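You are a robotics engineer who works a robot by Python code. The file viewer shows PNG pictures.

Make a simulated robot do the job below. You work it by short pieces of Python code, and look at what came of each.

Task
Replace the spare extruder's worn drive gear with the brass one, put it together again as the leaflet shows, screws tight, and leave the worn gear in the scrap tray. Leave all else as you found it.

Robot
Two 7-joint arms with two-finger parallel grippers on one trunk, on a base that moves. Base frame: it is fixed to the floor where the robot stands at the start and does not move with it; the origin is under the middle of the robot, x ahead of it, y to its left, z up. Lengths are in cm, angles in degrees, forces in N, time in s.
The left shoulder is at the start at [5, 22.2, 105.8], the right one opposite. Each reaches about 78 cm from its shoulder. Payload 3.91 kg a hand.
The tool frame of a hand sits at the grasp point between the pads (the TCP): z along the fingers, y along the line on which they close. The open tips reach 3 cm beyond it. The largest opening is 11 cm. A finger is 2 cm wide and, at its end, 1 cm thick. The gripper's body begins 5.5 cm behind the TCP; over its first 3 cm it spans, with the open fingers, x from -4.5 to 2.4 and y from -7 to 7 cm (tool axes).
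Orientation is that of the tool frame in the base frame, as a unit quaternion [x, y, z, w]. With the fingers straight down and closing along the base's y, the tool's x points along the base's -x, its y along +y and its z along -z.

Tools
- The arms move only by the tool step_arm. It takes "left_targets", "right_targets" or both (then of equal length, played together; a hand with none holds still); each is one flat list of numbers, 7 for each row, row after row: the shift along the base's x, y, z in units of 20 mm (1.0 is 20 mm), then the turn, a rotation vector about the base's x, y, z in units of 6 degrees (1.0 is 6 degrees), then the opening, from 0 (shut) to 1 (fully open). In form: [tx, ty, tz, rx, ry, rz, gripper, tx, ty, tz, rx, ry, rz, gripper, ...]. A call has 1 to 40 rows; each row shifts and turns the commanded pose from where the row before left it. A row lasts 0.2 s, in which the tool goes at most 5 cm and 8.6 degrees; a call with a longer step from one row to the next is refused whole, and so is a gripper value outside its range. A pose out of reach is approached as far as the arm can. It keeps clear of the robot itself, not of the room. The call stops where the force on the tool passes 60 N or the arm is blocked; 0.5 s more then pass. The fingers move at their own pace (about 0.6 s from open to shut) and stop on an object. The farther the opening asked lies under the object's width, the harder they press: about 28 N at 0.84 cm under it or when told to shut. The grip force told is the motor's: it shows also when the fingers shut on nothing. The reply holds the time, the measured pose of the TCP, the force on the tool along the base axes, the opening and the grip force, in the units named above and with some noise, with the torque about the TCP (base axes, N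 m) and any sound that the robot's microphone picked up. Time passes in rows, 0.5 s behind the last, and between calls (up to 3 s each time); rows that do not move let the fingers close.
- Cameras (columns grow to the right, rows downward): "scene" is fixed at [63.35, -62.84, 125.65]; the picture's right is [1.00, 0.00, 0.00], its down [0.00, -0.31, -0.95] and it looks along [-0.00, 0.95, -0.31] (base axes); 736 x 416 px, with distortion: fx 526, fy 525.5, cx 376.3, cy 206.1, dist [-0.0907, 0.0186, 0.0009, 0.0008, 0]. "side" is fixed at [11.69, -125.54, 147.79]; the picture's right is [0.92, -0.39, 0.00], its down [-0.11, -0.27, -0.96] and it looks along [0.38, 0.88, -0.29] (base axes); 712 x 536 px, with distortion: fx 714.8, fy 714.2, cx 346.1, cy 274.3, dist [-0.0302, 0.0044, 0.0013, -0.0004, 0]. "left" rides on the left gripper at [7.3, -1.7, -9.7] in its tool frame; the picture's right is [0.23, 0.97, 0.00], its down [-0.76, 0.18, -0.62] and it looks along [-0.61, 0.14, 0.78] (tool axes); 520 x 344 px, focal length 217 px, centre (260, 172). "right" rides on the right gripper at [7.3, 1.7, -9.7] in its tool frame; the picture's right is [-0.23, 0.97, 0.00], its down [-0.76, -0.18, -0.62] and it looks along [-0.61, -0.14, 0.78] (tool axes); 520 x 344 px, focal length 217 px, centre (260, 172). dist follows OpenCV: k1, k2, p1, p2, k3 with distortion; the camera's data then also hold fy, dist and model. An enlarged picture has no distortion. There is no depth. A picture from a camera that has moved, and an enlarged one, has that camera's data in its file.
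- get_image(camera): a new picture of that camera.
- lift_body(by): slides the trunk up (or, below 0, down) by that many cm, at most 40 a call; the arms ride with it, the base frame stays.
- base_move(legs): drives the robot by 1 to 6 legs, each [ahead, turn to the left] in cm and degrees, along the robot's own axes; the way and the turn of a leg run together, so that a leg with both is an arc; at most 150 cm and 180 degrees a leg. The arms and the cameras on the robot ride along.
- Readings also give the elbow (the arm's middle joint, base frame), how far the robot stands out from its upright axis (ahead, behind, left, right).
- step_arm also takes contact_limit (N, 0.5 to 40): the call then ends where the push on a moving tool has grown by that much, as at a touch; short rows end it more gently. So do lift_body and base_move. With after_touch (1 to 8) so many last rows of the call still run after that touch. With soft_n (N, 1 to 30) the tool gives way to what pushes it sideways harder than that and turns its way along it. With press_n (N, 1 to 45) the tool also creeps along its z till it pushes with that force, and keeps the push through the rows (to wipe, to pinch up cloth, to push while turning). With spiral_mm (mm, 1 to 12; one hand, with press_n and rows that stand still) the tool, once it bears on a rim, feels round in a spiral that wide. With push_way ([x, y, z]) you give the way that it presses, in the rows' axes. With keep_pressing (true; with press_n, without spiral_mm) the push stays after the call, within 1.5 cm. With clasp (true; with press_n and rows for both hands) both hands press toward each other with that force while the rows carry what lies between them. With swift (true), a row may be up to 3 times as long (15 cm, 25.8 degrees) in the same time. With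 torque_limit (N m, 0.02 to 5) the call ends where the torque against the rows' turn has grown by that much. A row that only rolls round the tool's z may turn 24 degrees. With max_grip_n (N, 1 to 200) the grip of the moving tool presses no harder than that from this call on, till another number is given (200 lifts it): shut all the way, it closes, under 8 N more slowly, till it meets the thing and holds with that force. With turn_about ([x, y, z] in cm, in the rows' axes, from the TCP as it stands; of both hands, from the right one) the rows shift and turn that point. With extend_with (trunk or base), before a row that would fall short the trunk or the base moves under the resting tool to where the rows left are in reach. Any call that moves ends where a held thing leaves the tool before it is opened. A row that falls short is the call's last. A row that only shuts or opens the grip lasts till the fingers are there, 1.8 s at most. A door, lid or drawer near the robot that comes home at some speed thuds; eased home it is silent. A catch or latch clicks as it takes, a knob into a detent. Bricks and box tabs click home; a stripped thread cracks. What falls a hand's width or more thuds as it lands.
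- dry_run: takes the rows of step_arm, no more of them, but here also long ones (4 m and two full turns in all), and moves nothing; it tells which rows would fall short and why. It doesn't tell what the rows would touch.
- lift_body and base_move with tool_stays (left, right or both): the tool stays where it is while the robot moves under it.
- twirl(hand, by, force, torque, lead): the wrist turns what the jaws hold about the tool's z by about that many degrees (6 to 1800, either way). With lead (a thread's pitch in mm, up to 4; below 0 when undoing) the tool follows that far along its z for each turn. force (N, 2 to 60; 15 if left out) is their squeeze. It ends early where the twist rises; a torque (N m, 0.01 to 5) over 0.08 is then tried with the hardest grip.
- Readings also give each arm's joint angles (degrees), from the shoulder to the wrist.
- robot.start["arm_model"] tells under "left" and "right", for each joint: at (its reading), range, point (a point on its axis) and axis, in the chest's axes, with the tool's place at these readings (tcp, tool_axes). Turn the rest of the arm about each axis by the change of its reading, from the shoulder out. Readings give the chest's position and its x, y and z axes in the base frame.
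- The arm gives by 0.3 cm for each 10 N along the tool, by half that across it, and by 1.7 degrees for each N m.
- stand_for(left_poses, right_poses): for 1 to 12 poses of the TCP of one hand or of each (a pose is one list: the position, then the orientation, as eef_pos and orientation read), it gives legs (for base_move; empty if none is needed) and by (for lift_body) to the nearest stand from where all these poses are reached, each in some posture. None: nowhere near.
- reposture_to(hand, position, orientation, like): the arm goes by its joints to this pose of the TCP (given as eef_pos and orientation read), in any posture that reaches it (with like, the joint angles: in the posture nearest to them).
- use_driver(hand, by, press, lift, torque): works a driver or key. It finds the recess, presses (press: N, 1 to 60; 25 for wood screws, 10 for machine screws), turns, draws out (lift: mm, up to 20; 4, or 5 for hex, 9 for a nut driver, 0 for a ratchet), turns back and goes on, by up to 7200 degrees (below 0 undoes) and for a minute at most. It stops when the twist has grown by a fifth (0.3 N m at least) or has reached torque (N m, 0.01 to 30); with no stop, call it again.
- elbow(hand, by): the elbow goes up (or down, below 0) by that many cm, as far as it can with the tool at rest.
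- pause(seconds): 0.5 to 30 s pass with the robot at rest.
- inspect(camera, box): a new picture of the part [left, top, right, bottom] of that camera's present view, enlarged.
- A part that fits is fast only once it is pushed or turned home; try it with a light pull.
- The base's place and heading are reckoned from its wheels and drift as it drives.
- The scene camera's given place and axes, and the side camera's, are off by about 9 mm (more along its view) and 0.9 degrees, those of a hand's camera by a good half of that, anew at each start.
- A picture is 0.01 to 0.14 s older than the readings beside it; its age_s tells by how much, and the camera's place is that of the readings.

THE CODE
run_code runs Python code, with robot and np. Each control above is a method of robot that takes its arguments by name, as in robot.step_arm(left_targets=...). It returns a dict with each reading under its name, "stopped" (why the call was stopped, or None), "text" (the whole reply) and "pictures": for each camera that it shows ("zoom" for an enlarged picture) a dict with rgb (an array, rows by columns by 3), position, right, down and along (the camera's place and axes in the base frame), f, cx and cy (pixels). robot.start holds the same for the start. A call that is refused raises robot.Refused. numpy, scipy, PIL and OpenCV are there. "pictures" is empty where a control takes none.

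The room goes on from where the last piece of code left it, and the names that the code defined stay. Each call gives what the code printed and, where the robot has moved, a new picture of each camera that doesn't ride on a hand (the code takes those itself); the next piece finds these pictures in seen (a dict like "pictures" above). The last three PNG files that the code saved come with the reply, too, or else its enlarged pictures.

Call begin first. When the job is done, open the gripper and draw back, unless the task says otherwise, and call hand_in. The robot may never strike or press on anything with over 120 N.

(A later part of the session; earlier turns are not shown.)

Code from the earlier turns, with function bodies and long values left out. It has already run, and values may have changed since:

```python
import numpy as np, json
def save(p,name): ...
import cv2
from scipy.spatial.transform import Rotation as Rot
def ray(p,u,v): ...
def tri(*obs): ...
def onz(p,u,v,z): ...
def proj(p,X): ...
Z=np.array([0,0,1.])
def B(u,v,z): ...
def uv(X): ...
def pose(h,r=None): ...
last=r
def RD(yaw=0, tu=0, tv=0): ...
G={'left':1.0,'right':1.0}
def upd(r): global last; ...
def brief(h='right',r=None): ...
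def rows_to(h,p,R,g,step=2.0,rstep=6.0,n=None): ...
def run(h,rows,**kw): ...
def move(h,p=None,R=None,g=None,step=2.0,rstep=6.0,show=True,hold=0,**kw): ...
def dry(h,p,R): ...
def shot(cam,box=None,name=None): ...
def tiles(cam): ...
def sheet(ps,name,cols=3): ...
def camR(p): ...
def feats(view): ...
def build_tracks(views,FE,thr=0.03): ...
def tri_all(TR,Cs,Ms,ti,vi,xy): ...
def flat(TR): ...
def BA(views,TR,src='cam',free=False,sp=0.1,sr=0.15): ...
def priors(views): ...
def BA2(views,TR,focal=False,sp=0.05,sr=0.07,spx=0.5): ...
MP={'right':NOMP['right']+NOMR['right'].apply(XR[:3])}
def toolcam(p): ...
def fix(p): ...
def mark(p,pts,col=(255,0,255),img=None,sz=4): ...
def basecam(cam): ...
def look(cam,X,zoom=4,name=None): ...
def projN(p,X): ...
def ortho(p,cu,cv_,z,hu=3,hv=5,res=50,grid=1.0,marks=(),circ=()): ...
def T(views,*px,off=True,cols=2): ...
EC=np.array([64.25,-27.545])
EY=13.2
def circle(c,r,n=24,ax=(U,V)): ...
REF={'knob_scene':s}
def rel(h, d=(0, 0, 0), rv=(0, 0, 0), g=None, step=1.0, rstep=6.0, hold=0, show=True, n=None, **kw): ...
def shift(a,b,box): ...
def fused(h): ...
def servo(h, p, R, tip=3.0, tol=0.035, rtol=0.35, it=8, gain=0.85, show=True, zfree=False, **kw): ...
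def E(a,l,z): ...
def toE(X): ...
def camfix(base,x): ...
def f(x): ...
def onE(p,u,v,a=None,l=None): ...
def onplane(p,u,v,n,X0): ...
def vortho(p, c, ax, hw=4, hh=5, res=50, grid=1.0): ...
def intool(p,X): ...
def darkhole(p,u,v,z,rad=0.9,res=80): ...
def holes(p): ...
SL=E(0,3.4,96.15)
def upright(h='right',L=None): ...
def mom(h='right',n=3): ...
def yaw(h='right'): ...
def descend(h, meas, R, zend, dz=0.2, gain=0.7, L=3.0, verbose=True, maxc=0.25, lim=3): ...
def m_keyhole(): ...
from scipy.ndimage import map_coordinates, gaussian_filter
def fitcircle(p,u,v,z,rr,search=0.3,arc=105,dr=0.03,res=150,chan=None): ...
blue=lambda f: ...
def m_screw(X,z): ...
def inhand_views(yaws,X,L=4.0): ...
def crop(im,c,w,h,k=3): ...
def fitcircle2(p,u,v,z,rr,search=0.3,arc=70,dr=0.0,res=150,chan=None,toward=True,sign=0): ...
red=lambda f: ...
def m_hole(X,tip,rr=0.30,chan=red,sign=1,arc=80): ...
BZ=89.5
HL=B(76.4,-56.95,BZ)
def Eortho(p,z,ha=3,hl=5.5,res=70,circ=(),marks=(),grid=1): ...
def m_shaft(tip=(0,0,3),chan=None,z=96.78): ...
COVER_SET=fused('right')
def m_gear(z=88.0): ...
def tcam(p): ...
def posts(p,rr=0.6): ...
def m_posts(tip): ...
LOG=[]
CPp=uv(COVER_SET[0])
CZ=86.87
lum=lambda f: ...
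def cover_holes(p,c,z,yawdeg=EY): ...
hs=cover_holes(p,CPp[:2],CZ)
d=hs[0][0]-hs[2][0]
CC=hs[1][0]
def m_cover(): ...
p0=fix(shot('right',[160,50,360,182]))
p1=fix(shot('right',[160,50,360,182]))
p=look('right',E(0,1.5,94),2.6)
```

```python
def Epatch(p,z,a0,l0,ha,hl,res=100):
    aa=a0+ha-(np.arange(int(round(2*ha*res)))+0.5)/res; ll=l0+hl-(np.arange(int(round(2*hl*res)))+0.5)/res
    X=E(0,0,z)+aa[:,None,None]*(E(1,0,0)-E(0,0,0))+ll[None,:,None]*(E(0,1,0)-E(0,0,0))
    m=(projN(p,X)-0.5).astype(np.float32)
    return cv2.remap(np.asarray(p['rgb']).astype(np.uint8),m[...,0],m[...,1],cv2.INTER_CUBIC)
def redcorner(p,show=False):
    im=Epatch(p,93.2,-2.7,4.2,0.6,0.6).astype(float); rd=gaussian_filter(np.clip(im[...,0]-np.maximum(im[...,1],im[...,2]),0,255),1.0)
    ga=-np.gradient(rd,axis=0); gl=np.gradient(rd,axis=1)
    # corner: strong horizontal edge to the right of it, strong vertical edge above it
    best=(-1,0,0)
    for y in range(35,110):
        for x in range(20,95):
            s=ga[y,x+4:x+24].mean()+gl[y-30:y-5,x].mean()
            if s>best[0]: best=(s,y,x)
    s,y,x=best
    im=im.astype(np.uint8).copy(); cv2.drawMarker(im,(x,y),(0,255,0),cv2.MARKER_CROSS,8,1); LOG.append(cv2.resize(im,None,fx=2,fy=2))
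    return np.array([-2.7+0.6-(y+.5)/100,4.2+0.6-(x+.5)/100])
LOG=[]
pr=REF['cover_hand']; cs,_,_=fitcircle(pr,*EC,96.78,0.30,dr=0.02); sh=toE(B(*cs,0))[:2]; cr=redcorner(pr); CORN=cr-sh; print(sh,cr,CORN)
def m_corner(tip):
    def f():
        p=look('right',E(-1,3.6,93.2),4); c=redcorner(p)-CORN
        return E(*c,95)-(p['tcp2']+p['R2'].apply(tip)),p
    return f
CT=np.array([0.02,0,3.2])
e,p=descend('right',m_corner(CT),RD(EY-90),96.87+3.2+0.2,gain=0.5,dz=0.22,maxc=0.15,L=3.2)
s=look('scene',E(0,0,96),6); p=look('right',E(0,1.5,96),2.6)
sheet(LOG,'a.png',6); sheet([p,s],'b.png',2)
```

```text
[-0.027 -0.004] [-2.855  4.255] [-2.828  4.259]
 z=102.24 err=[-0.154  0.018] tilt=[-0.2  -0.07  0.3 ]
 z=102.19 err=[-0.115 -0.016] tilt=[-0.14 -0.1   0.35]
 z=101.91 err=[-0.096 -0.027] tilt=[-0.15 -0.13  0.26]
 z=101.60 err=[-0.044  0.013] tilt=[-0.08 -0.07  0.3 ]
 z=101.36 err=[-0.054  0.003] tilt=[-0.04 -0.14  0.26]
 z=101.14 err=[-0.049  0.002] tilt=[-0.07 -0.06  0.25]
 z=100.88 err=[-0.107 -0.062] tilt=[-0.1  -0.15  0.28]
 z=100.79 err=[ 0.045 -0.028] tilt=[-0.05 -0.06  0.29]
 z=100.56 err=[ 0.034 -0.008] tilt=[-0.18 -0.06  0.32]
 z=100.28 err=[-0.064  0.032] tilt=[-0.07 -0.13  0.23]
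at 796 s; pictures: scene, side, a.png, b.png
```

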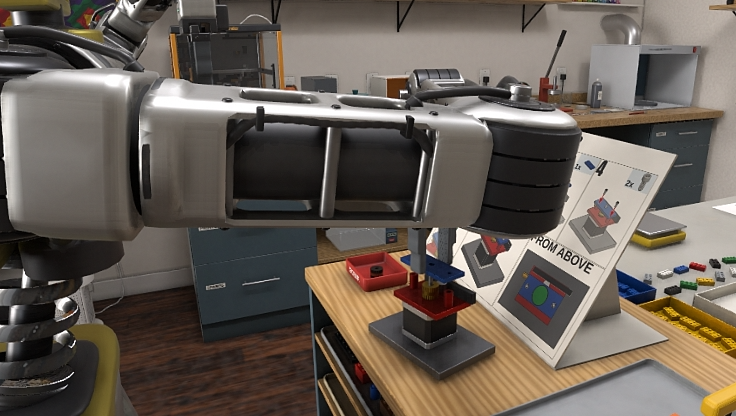

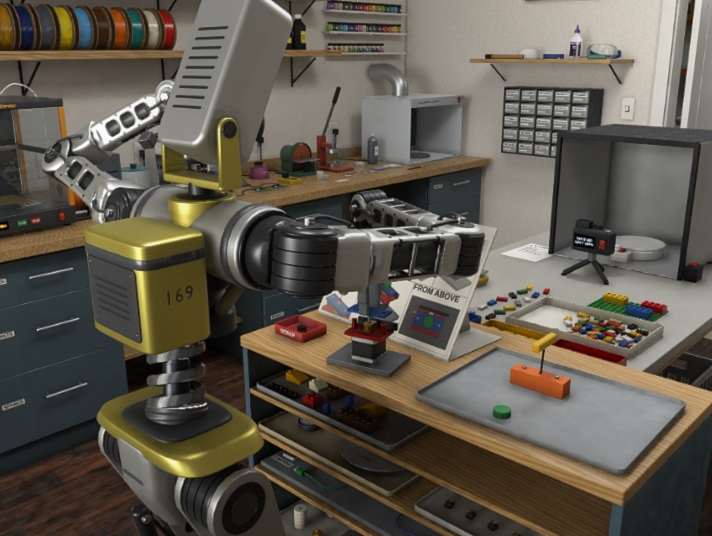

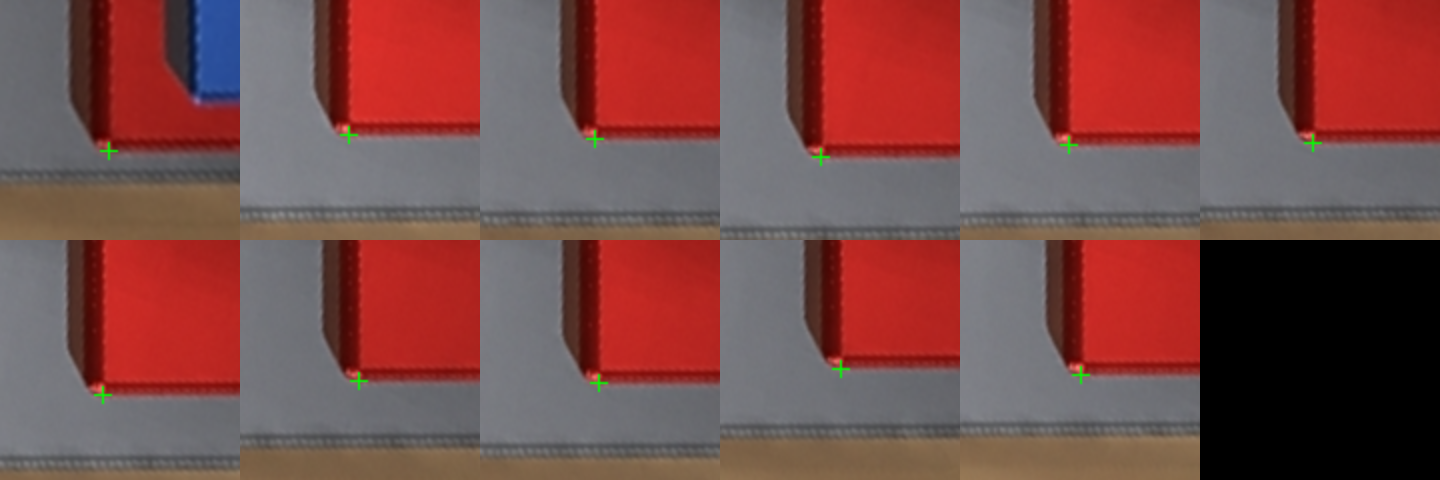

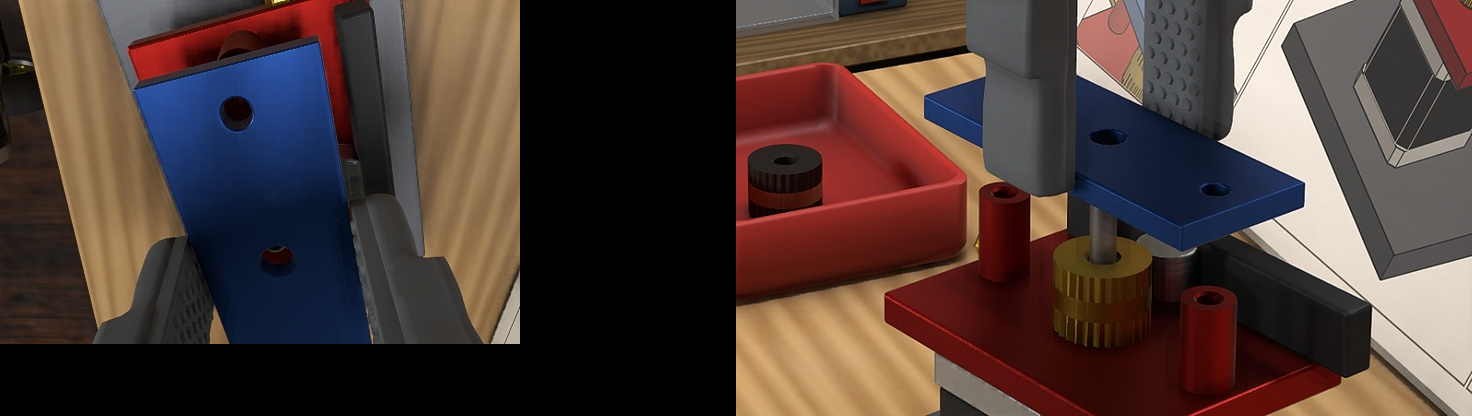

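```python
LOG=[]
e,p=descend('right',m_corner(CT),RD(EY-90+0.1),98.2,gain=0.45,dz=0.2,maxc=0.08,L=3.2,lim=3)
brief()
s=look('scene',SL,6); p=fix(shot('right',[160,50,360,182]))
sheet([REF['cover_hand'],p,REF['cover_scene'],s],'b.png',2)
```

```text
z=100.28 err=[-0.064  0.032] tilt=[-0.07 -0.13  0.33]
 z=100.16 err=[ 0.016 -0.013] tilt=[-0.19 -0.06  0.42]
 z=99.87 err=[-0.098 -0.058] tilt=[-0.09 -0.2   0.35]
 z=99.64 err=[-0.022  0.024] tilt=[-0.19 -0.13  0.5 ]
 z=99.63 err=[-0.069 -0.003] tilt=[-0.12 -0.21  0.39]
 z=99.41 err=[-0.008  0.084] tilt=[-0.13 -0.11  0.32]
 z=99.09 err=[0.089 0.069] tilt=[-0.15 -0.03  0.41]
 z=98.98 err=[ 0.009 -0.106] tilt=[-0.07 -0.12  0.39]
 z=98.60 err=[ 0.035 -0.066] tilt=[-0.16 -0.05  0.41]
 z=98.40 err=[0.069 0.018] tilt=[-0.14 -0.03  0.38]
 z=98.42 err=[-0.044  0.03 ] tilt=[ 0.03 -0.01  0.38]
touch
right uvz=[ 64.284 -27.58   98.39 ] yaw=-77.1 zaxis=[ 0.  0. -1.] F=[-0.1 -0.1  0.4] M=[-0.03 -0.01  0.01] w=3.52 g=28.0 stop=stopped in row 2 (right hand): the force on the tool changed by as much as was asked; the commanded pose now lies on the row's line, as far along as the tool got ["stopped in row 2 (right hand): the force on the tool changed by as much as was asked; the commanded pose now lies on the row's line, as far along as the tool got"]
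right uvz=[ 64.284 -27.58   98.39 ] yaw=-77.1 zaxis=[ 0.  0. -1.] F=[-0.1 -0.1  0.4] M=[-0.03 -0.01  0.01] w=3.52 g=28.0 stop=stopped in row 2 (right hand): the force on the tool changed by as much as was asked; the commanded pose now lies on the row's line, as far along as the tool got ["stopped in row 2 (right hand): the force on the tool changed by as much as was asked; the commanded pose now lies on the row's line, as far along as the tool got"]
at 804 s; pictures: scene, side, b.png
```

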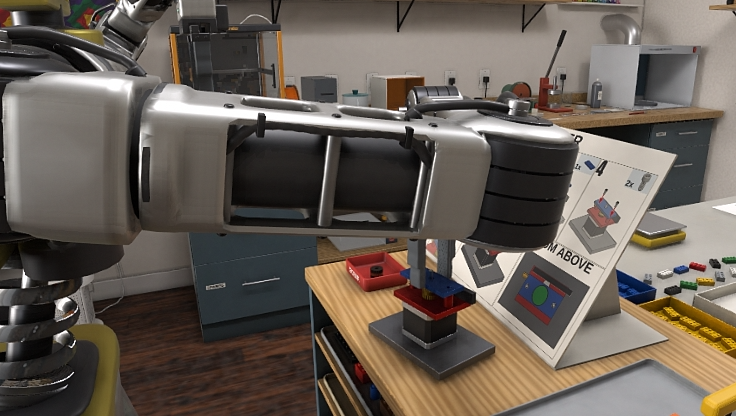

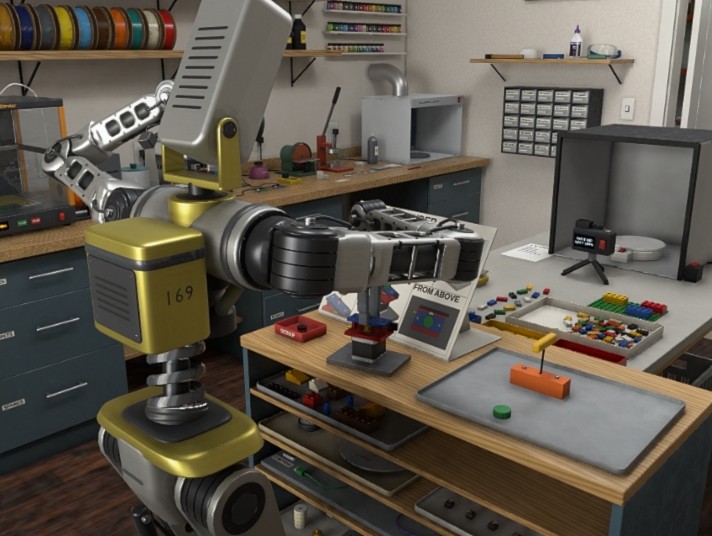

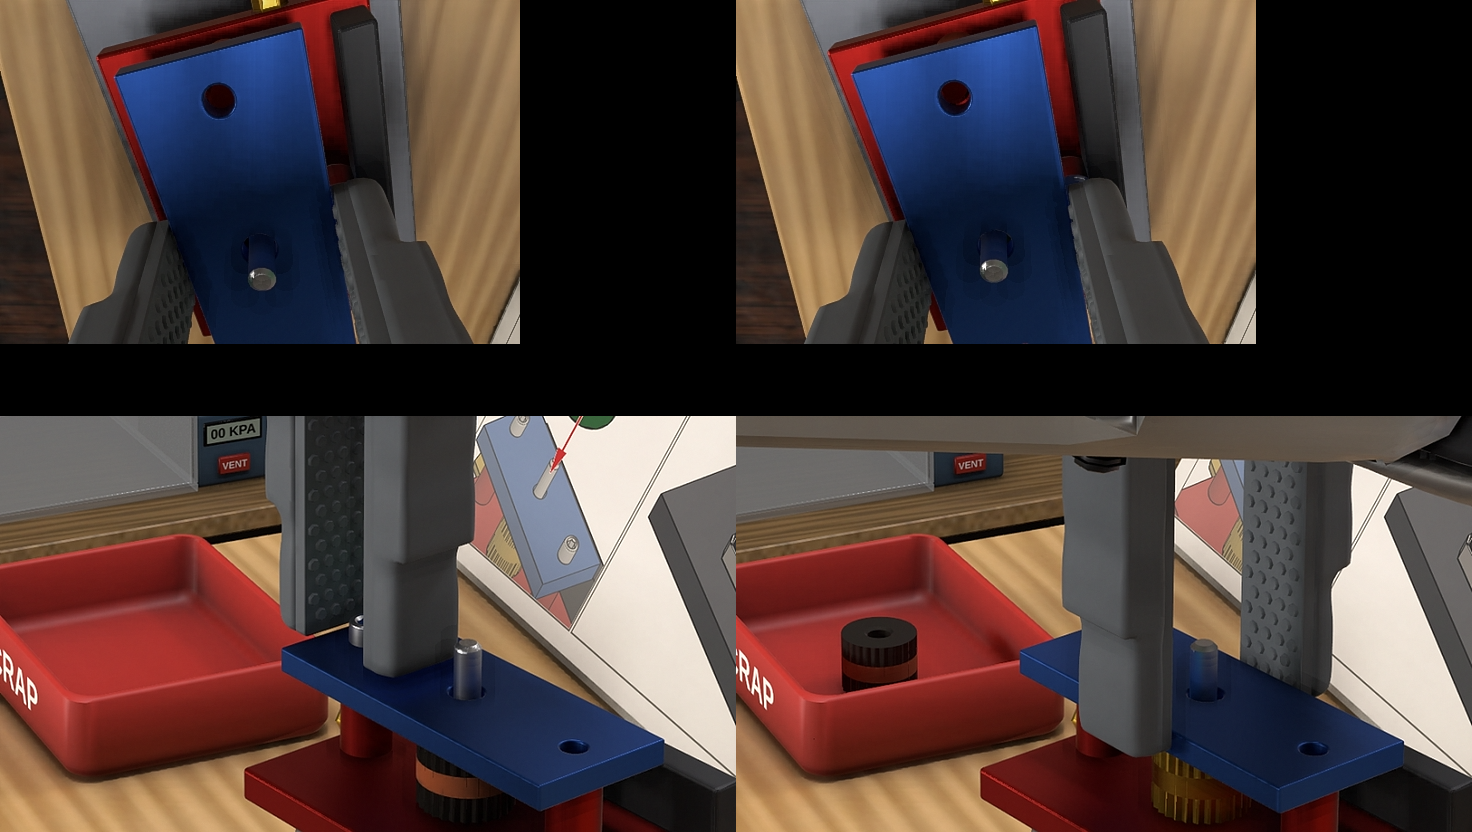

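```python
rel('right',g=0.42,hold=3)
rel('right',(0,0,4),step=0.8,show=False)
def topview(X,h=16,yw=EY,tv=12):
    R=RD(yw)*Rot.from_rotvec([0,np.radians(tv),0])
    t=np.array(X)+Z*h-R.apply(MP['right'])
    return t,R
t,R=topview(E(0,3.4,95.5)); print(uv(t),uv(R.apply([0,0,1])),uv(t+R.apply([0,0,3])), dry('right',t,R))
```

```text
right uvz=[ 64.284 -27.58   98.39 ] yaw=-77.2 zaxis=[ 0.  0. -1.] F=[0.1 0.1 0.2] M=[ 0.01 -0.   -0.02] w=4.66 g=0.0 stop=None 
[ 68.467 -24.643 101.826] [-0.202 -0.047 -0.978] [ 67.859 -24.785  98.891] every row is in reach
at 806 s; pictures: scene, side
```

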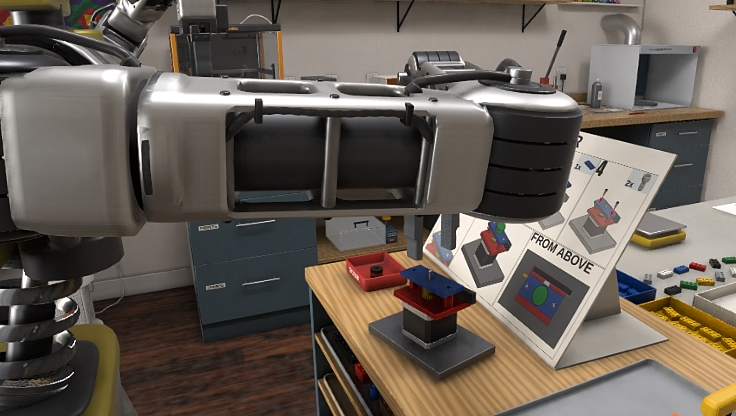

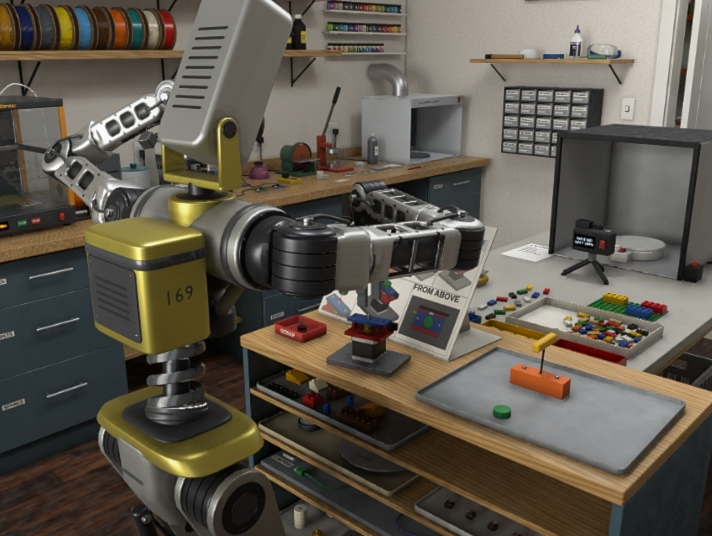

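```python
def checkholes():
    ims=[];P=[]
    for l in(3.4,-3.4):
        t,R=topview(E(0,l,95.5),h=16.3)
        move('right',t,R,hold=2,show=False)
        p=look('right',E(0,l,95.5),6); P.append(p); print(toE(p['position']))
        im=Epatch(p,95.4,0,l,0.7,0.7,res=300); ims.append((255*(im/255.)**0.55).astype(np.uint8))
    return ims,P
move('right',E(0,0,104),RD(EY-45),show=False)
ims,P=checkholes()
sheet(ims,'a.png',2); sheet(P,'b.png',2)
```

```text
[  0.134   3.389 111.782]
[  0.095  -3.185 112.088]
at 812 s; pictures: scene, side, a.png, b.png
```

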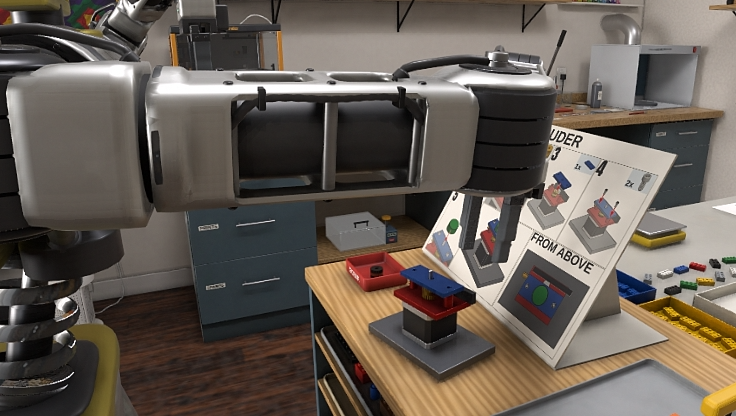

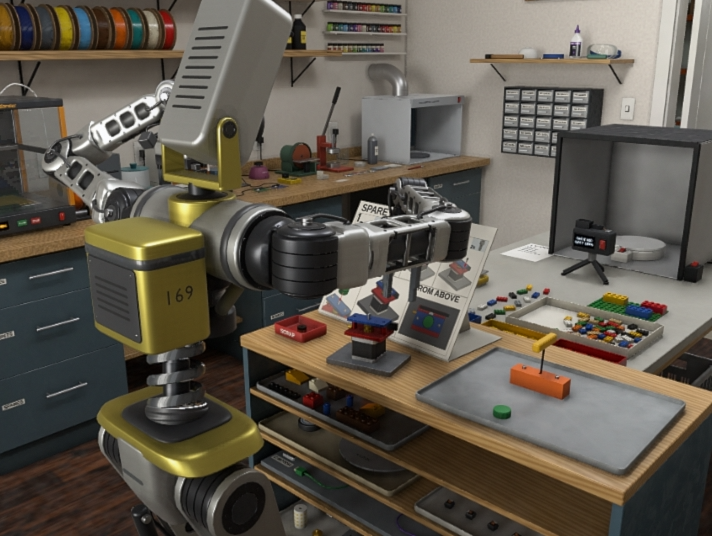

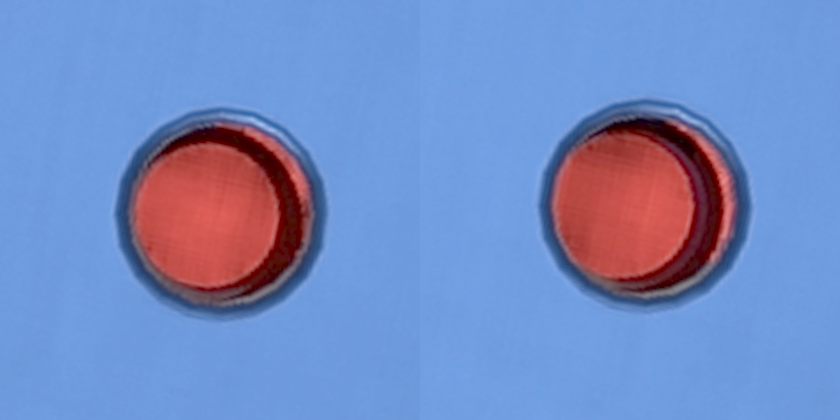

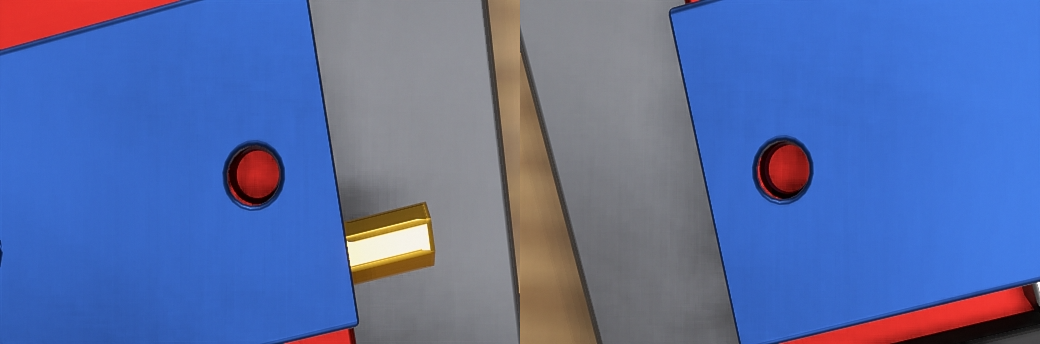

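```python
orange=lambda f:(f[...,0]-f[...,2])/(f[...,2]+f[...,0]+20)*200
def m_head(X,z,chan):
    def f():
        p=look('right',X,6); c,r_,sc_=fitcircle(p,*uv(X)[:2],z,0.415,chan=chan,dr=0.02)
        tp=p['tcp2']+p['R2'].apply([0,0,3])
        LOG.append(ortho(p,*c,z,0.9,0.9,120,grid=0,circ=[(*c,r_)],marks=[uv(tp)[:2]]))
        return B(*c,z)-tp,p
    return f
move('right',E(0,-3,106),RD(-45),g=0.17,show=False)
move('right',HL+Z*15,RD(-90),show=False)
move('right',HL+Z*5.6,RD(-90),step=1,hold=1,contact_limit=4)
LOG=[]
e,p=descend('right',m_head(HL,BZ+0.45,orange),RD(-90),92.72,gain=0.5,dz=0.25,maxc=0.15,lim=2.5)
brief()
sheet(LOG,'a.png',6)
```

```text
right uvz=[ 76.307 -56.942  95.1  ] yaw=-89.8 zaxis=[ 0.003 -0.005 -1.   ] F=[ 0.3 -0.  -0.3] M=[-0.01  0.03  0.  ] w=1.85 g=0.1 stop=None 
 z=95.13 err=[ 0.01  -0.094] tilt=[ 0.31  0.18 -0.17]
 z=95.00 err=[-0.048  0.051] tilt=[ 0.21  0.25 -0.15]
 z=94.72 err=[-0.087 -0.014] tilt=[ 0.23  0.28 -0.16]
 z=94.57 err=[ 0.037 -0.021] tilt=[ 0.28  0.34 -0.15]
 z=94.20 err=[-0.055 -0.053] tilt=[ 0.28  0.38 -0.14]
 z=93.92 err=[-0.069 -0.026] tilt=[ 0.22  0.37 -0.14]
 z=93.76 err=[ 0.057 -0.003] tilt=[ 0.24  0.33 -0.13]
 z=93.42 err=[-0.062 -0.028] tilt=[ 0.24  0.24 -0.16]
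 z=93.23 err=[ 0.04  -0.042] tilt=[ 0.2   0.29 -0.15]
 z=93.02 err=[-0.066 -0.004] tilt=[ 0.26  0.3  -0.18]
 z=92.81 err=[-0.058 -0.011] tilt=[ 0.24  0.25 -0.17]
 z=92.75 err=[ 0.026 -0.104] tilt=[ 0.21  0.22 -0.18]
right uvz=[ 76.301 -56.983  92.81 ] yaw=-89.9 zaxis=[ 0.005 -0.004 -1.   ] F=[0.1 0.2 0.6] M=[-0.02 -0.   -0.01] w=1.85 g=0.1 stop=None
at 829 s; pictures: scene, side, a.png
```

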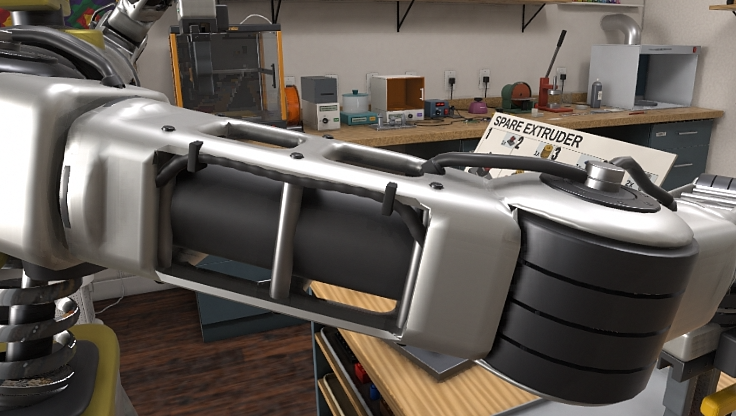

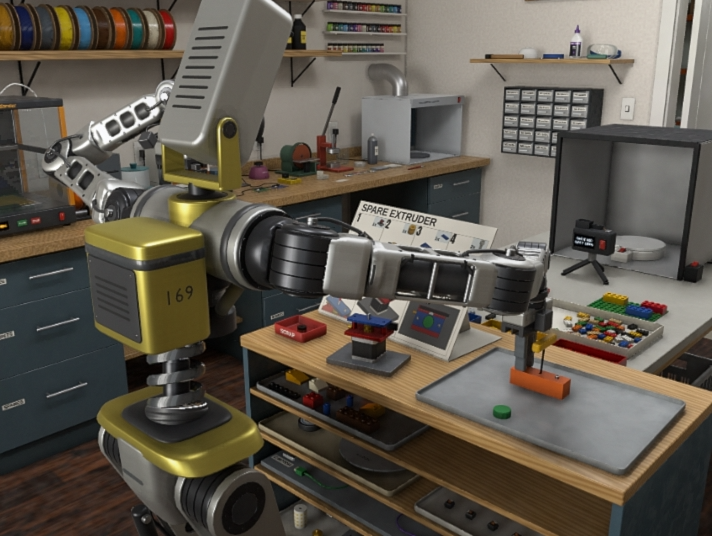

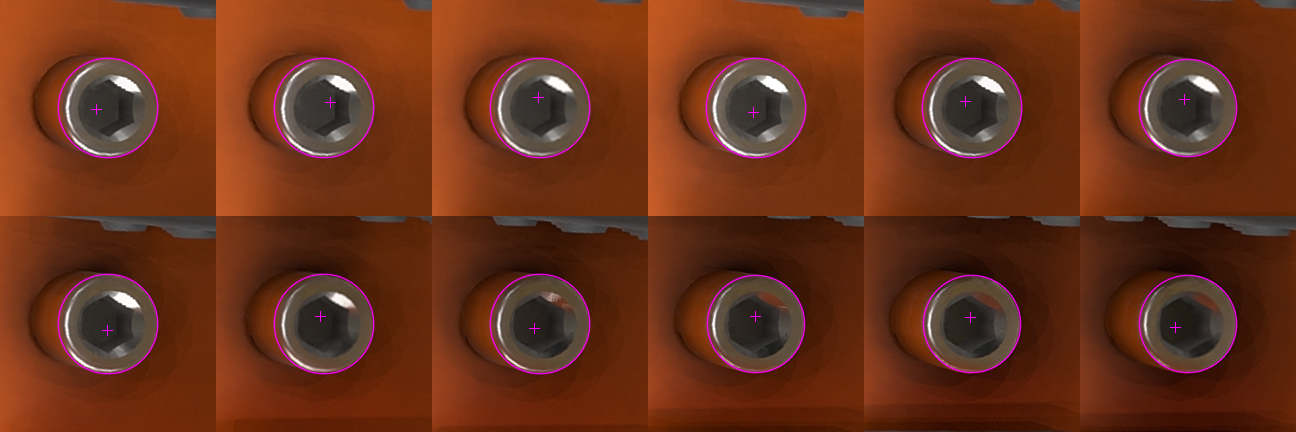

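```python
def nudge(h,meas,zt,tol=0.04,it=8,gain=0.45,ztol=0.06,lim=2.5):
    for i in range(it):
        e,p=meas(); dz=zt-p['tcp2'][2]; et=p['R2'].inv().apply([e[0],e[1],0])
        print(f'  z={p["tcp2"][2]:.2f} err tool xy={et[:2]}')
        if abs(et[0])<tol and abs(et[1])<1.8*tol and abs(dz)<ztol: return True,p
        d=np.array([e[0]*gain,e[1]*gain,dz*0.5])
        r=run(h,[list(d/2)+[0,0,0,G[h]],[0]*6+[G[h]]],contact_limit=lim)
        if r['stopped']: print('touch')
    return False,p
LOG=[]
ok,p=nudge('right',m_head(HL,BZ+0.45,orange),92.70)
print(ok)
if ok:
    rel('right',g=0.0,hold=4,max_grip_n=20)
    rel('right',(0,0,1.6),step=0.2,contact_limit=4)
    rel('right',(0,0,2),step=0.5,contact_limit=4)
p1=shot('right',[217,115,303,172]); s=look('side',HL+Z*2,6)
sheet([mark(toolcam(REF['scrR_hand']),[[0,0,z] for z in(2.3,3,4)]),mark(toolcam(p1),[[0,0,z] for z in(2.3,3,4)]),s],'a.png',2)
```

```text
z=92.75 err tool xy=[-0.104  0.025]
  z=92.72 err tool xy=[ 0.065 -0.016]
  z=92.73 err tool xy=[ 0.043 -0.013]
  z=92.73 err tool xy=[ 0.038 -0.016]
True
right uvz=[ 76.256 -57.138  92.7  ] yaw=-90.0 zaxis=[ 0.005 -0.004 -1.   ] F=[ 0.2 -0.1 -0. ] M=[ 0.01 -0.    0.02] w=0.72 g=22.6 stop=None 
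right uvz=[ 76.287 -57.118  94.24 ] yaw=-90.0 zaxis=[ 0.006 -0.006 -1.   ] F=[-0.7  0.6  0.4] M=[0.06 0.01 0.  ] w=0.72 g=23.0 stop=None 
right uvz=[ 76.379 -57.233  96.18 ] yaw=-90.0 zaxis=[ 0.006 -0.006 -1.   ] F=[-0.2  0.4  0.6] M=[ 0.03 -0.   -0.01] w=0.72 g=22.9 stop=None
at 835 s; pictures: scene, side, a.png
```

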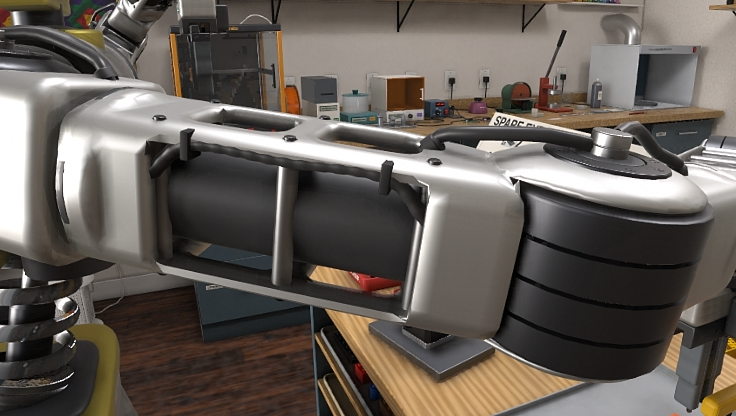

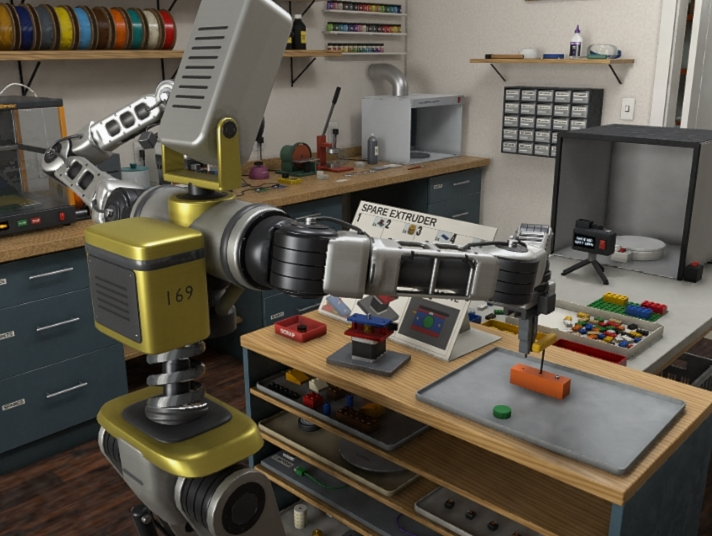

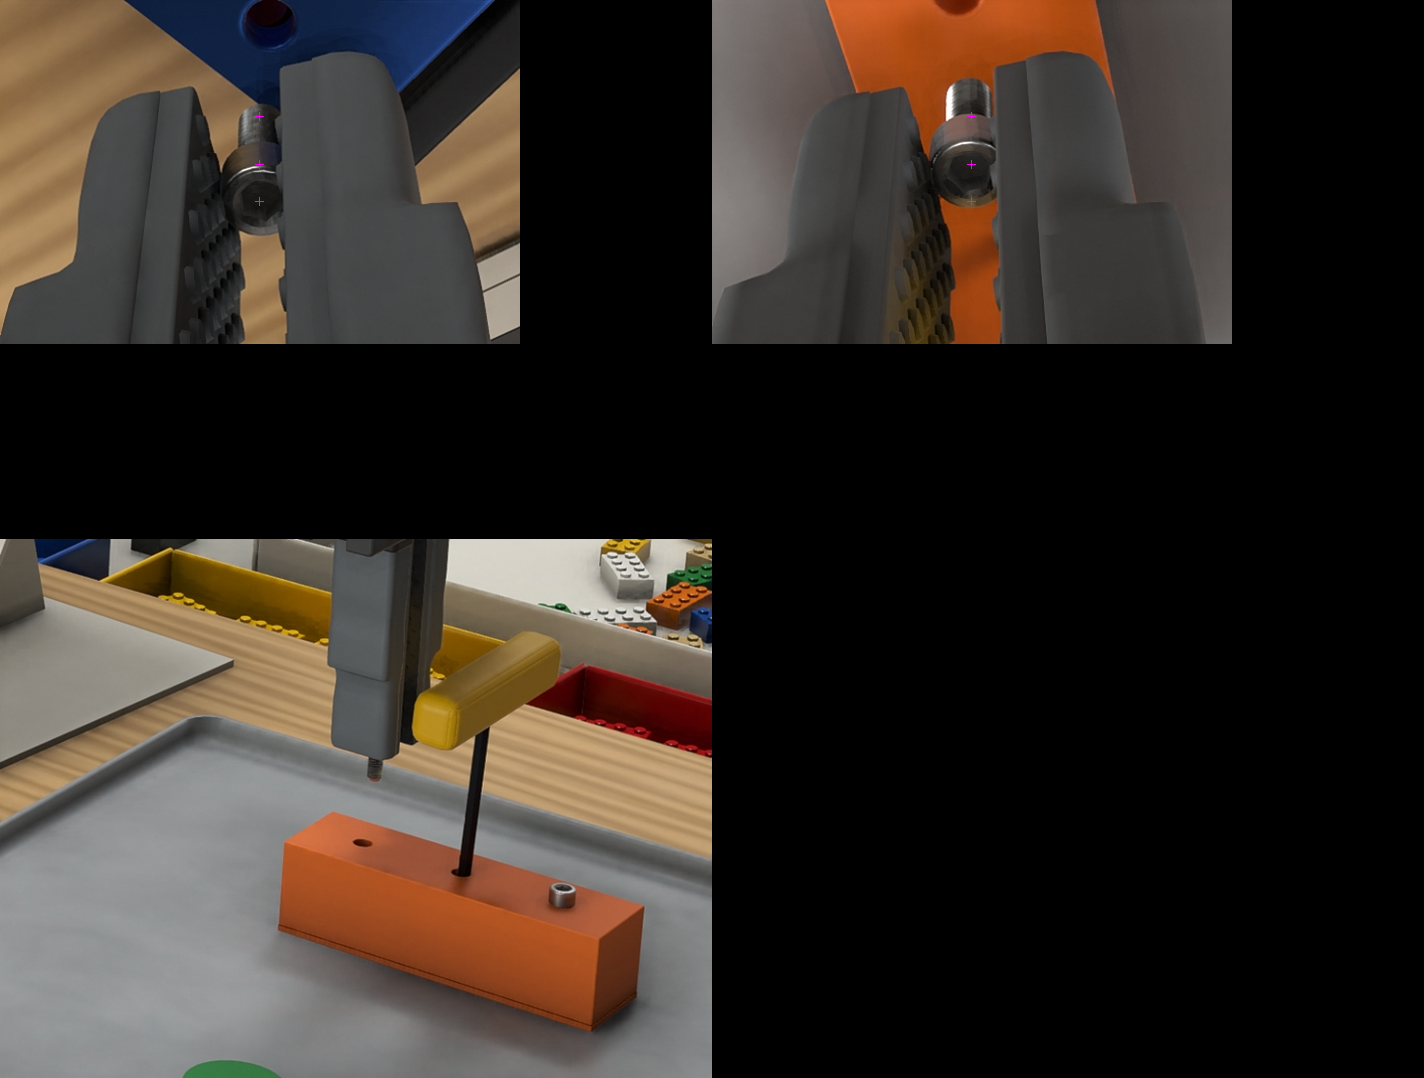

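```python
rel('right',(0,0,9),step=1.5,show=False)
move('right',SL+Z*9,RD(-45),show=False)
TV=inhand_views([-23,67],SL+Z*6.2)
ims=[crop(mark(s,[s['hand'][0]+s['hand'][1].apply([0,0,z]) for z in(2,3,4)],sz=2),proj(s,s['hand'][0]-Z*3.3),170,170) for s in TV]
move('right',SL+Z*6.2,RD(EY),hold=1)
p1=shot('right',[217,100,303,157]); q=tcam(p1)
sheet(ims+[mark(toolcam(p1),[[0,0,z] for z in(2.7,3.2,4.4)])],'a.png',3)
print([fitcircle(q,0,0,-zz,0.415,dr=0.02,arc=60)[:2] for zz in(2.65,2.75)])
```

```text
right uvz=[ 63.429 -24.219 102.33 ] yaw=13.1 zaxis=[-0.    -0.004 -1.   ] F=[-0.2 -0.7  0.1] M=[-0.01 -0.04  0.02] w=0.72 g=22.7 stop=None 
[(array([-0.22 ,  0.025]), np.float64(0.39499999999999996)), (array([-0.065,  0.01 ]), np.float64(0.39499999999999996))]
at 848 s; pictures: scene, side, a.png
```

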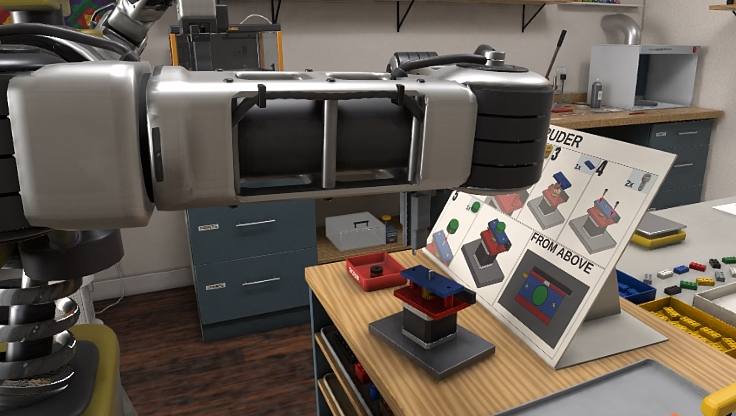

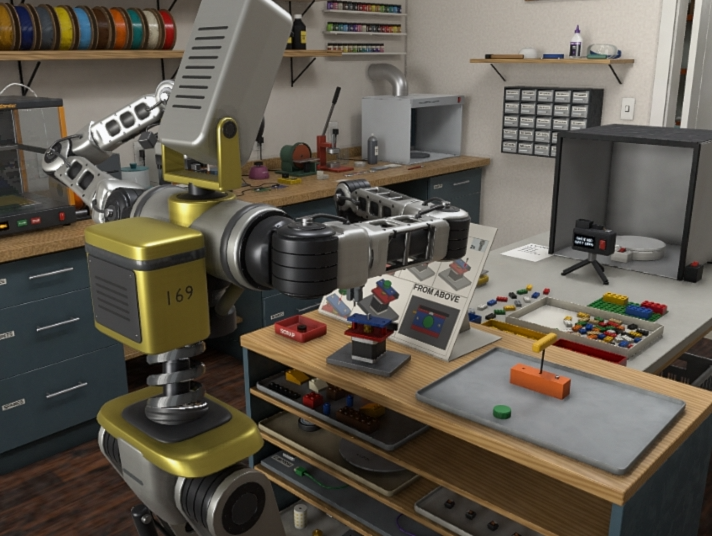

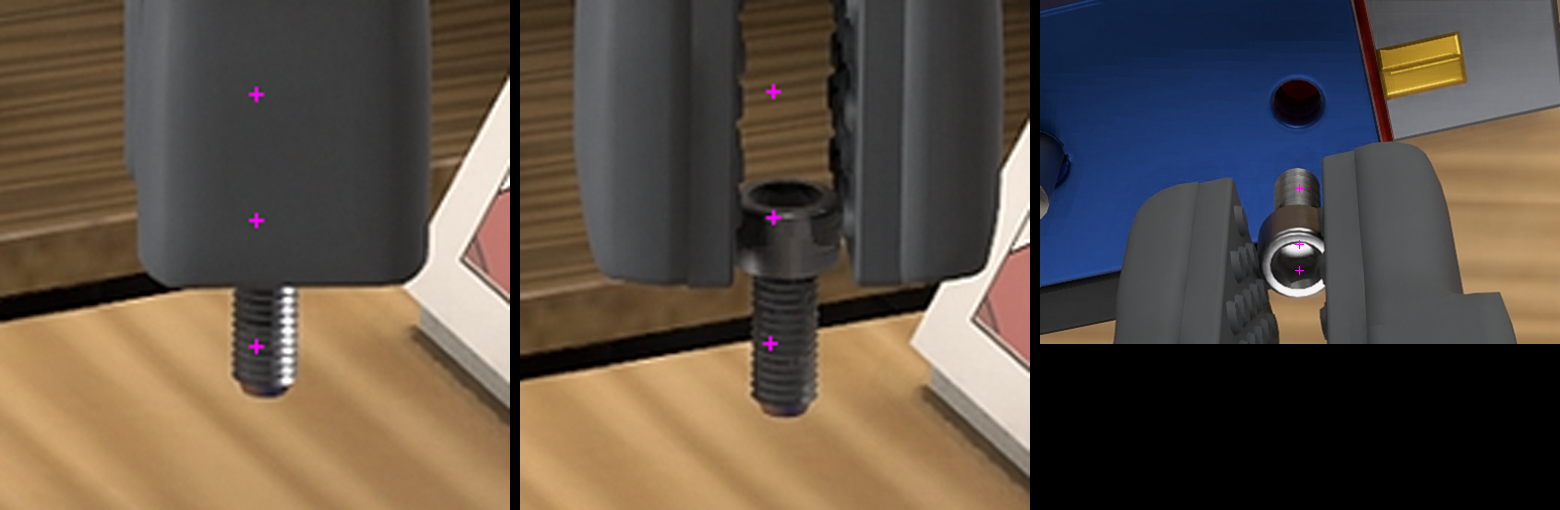

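```python
def m_chole(l,tip,off=(0,0),z=95.68):
    X=E(-0.03,l,z)
    def f():
        p=look('right',X,6); c,r_,sc_=fitcircle2(p,*uv(X)[:2],z,0.345,arc=85,search=0.26,chan=lambda f:f[...,2],sign=1)
        tp=p['tcp2']+p['R2'].apply(tip)
        im=ortho(p,*c,z,0.9,0.9,120,grid=0,circ=[(*c,r_)],marks=[uv(tp)[:2]]); LOG.append((255*(im/255.)**0.7).astype(np.uint8))
        return B(*c,z)+E(*off,0)-E(0,0,0)-tp,p
    return f
ST=np.array([0.07,-0.01,4.45]); LOG=[]
move('right',SL+Z*6.0,RD(55),hold=1,show=False)
e,p=descend('right',m_chole(3.4,ST,(0,0.03)),RD(55),95.68+4.45+0.25,gain=0.5,dz=0.18,maxc=0.15,L=4.45)
s=look('scene',SL,6)
sheet(LOG,'a.png',6); sheet([p,s],'b.png',2)
```

```text
z=101.92 err=[0.032 0.106] tilt=[0.11 0.04 0.02]
 z=101.68 err=[-0.002  0.078] tilt=[0.09 0.06 0.1 ]
 z=101.51 err=[-0.067 -0.002] tilt=[0.08 0.1  0.14]
 z=101.45 err=[0.035 0.122] tilt=[ 0.01 -0.    0.04]
 z=101.20 err=[-0.004 -0.069] tilt=[0.06 0.09 0.17]
 z=100.96 err=[ 0.017 -0.062] tilt=[0.1  0.03 0.13]
 z=100.88 err=[0.002 0.012] tilt=[0.08 0.03 0.04]
 z=100.75 err=[0.059 0.124] tilt=[0.03 0.04 0.06]
 z=100.62 err=[0.014 0.031] tilt=[0.02 0.05 0.13]
 z=100.40 err=[0.039 0.04 ] tilt=[0.04 0.01 0.1 ]
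at 856 s; pictures: scene, side, a.png, b.png
```

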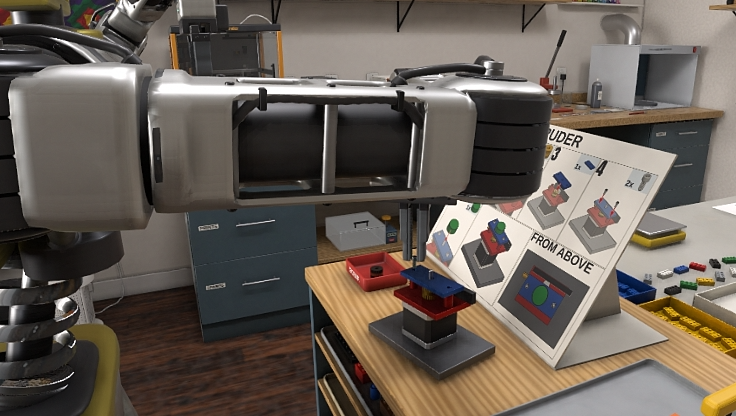

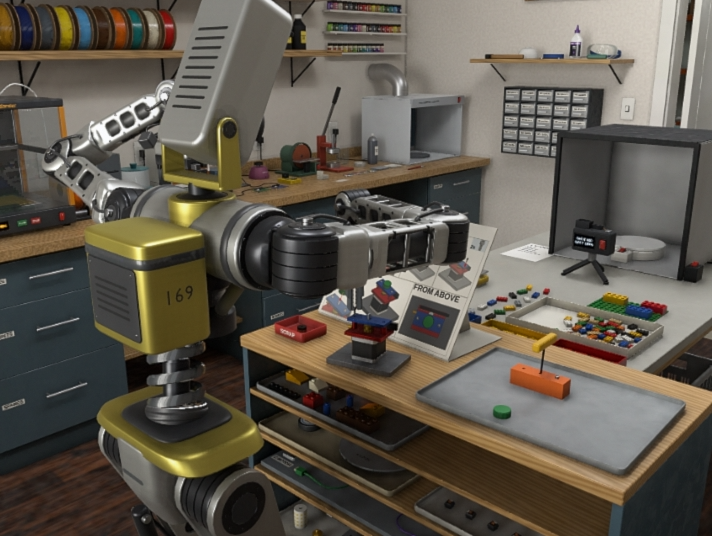

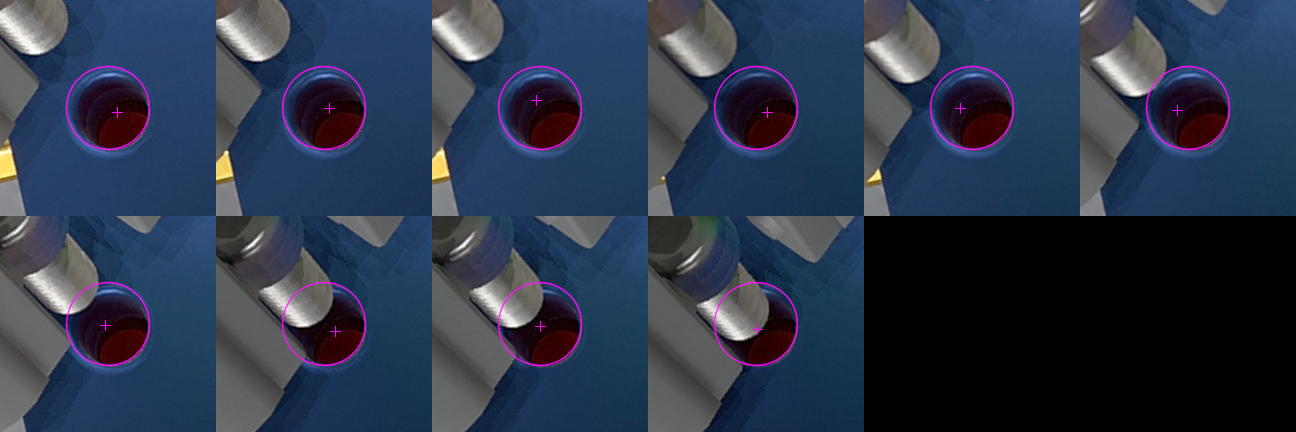

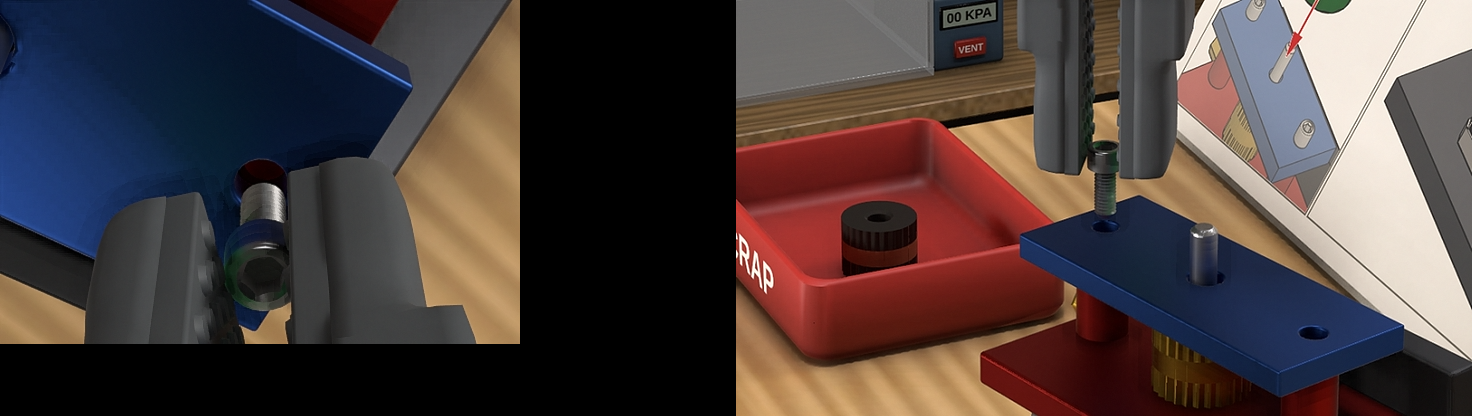

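```python
def m_chole(l,tip,off=(0,0),z=95.63):
    X=E(-0.03,l,z)
    def f():
        p=look('right',X,6); c,r_,sc_=fitcircle2(p,*uv(X)[:2],z,0.305,arc=75,search=0.26,chan=lambda f:f[...,2],sign=1)
        tp=p['tcp2']+p['R2'].apply(tip)
        im=ortho(p,*c,z,0.9,0.9,120,grid=0,circ=[(*c,r_)],marks=[uv(tp)[:2]]); LOG.append((255*(im/255.)**0.7).astype(np.uint8))
        return B(*c,z)+E(*off,0)-E(0,0,0)-tp,p
    return f
LOG=[]
e,p=descend('right',m_chole(3.4,ST,(0,0.03)),RD(55),99.85,gain=0.35,dz=0.15,maxc=0.05,L=4.45,lim=2.5)
if not last['stopped']:
    rel('right',(0,0,-0.9),step=0.08,contact_limit=2.5)
s=look('scene',SL,6); p=look('right',SL,6)
sheet(LOG,'a.png',6); sheet([p,s],'b.png',2)
```

```text
z=100.40 err=[0.024 0.03 ] tilt=[0.04 0.01 0.1 ]
 z=100.24 err=[-0.001 -0.001] tilt=[0.05 0.01 0.11]
 z=100.12 err=[-0.052 -0.089] tilt=[0.08 0.01 0.15]
 z=99.84 err=[-0.026 -0.037] tilt=[-0.    0.06  0.06]
right uvz=[ 63.51  -24.003  99.21 ] yaw=55.0 zaxis=[ 0.  0. -1.] F=[-0.1  0.2  0.6] M=[-0.02 -0.   -0.01] w=0.72 g=22.9 stop=stopped in row 10 (right hand): the force on the tool changed by as much as was asked; the commanded pose now lies on the row's line, as far along as the tool got ["stopped in row 10 (right hand): the force on the tool changed by as much as was asked; the commanded pose now lies on the row's line, as far along as the tool got"]
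at 860 s; pictures: scene, side, a.png, b.png
```

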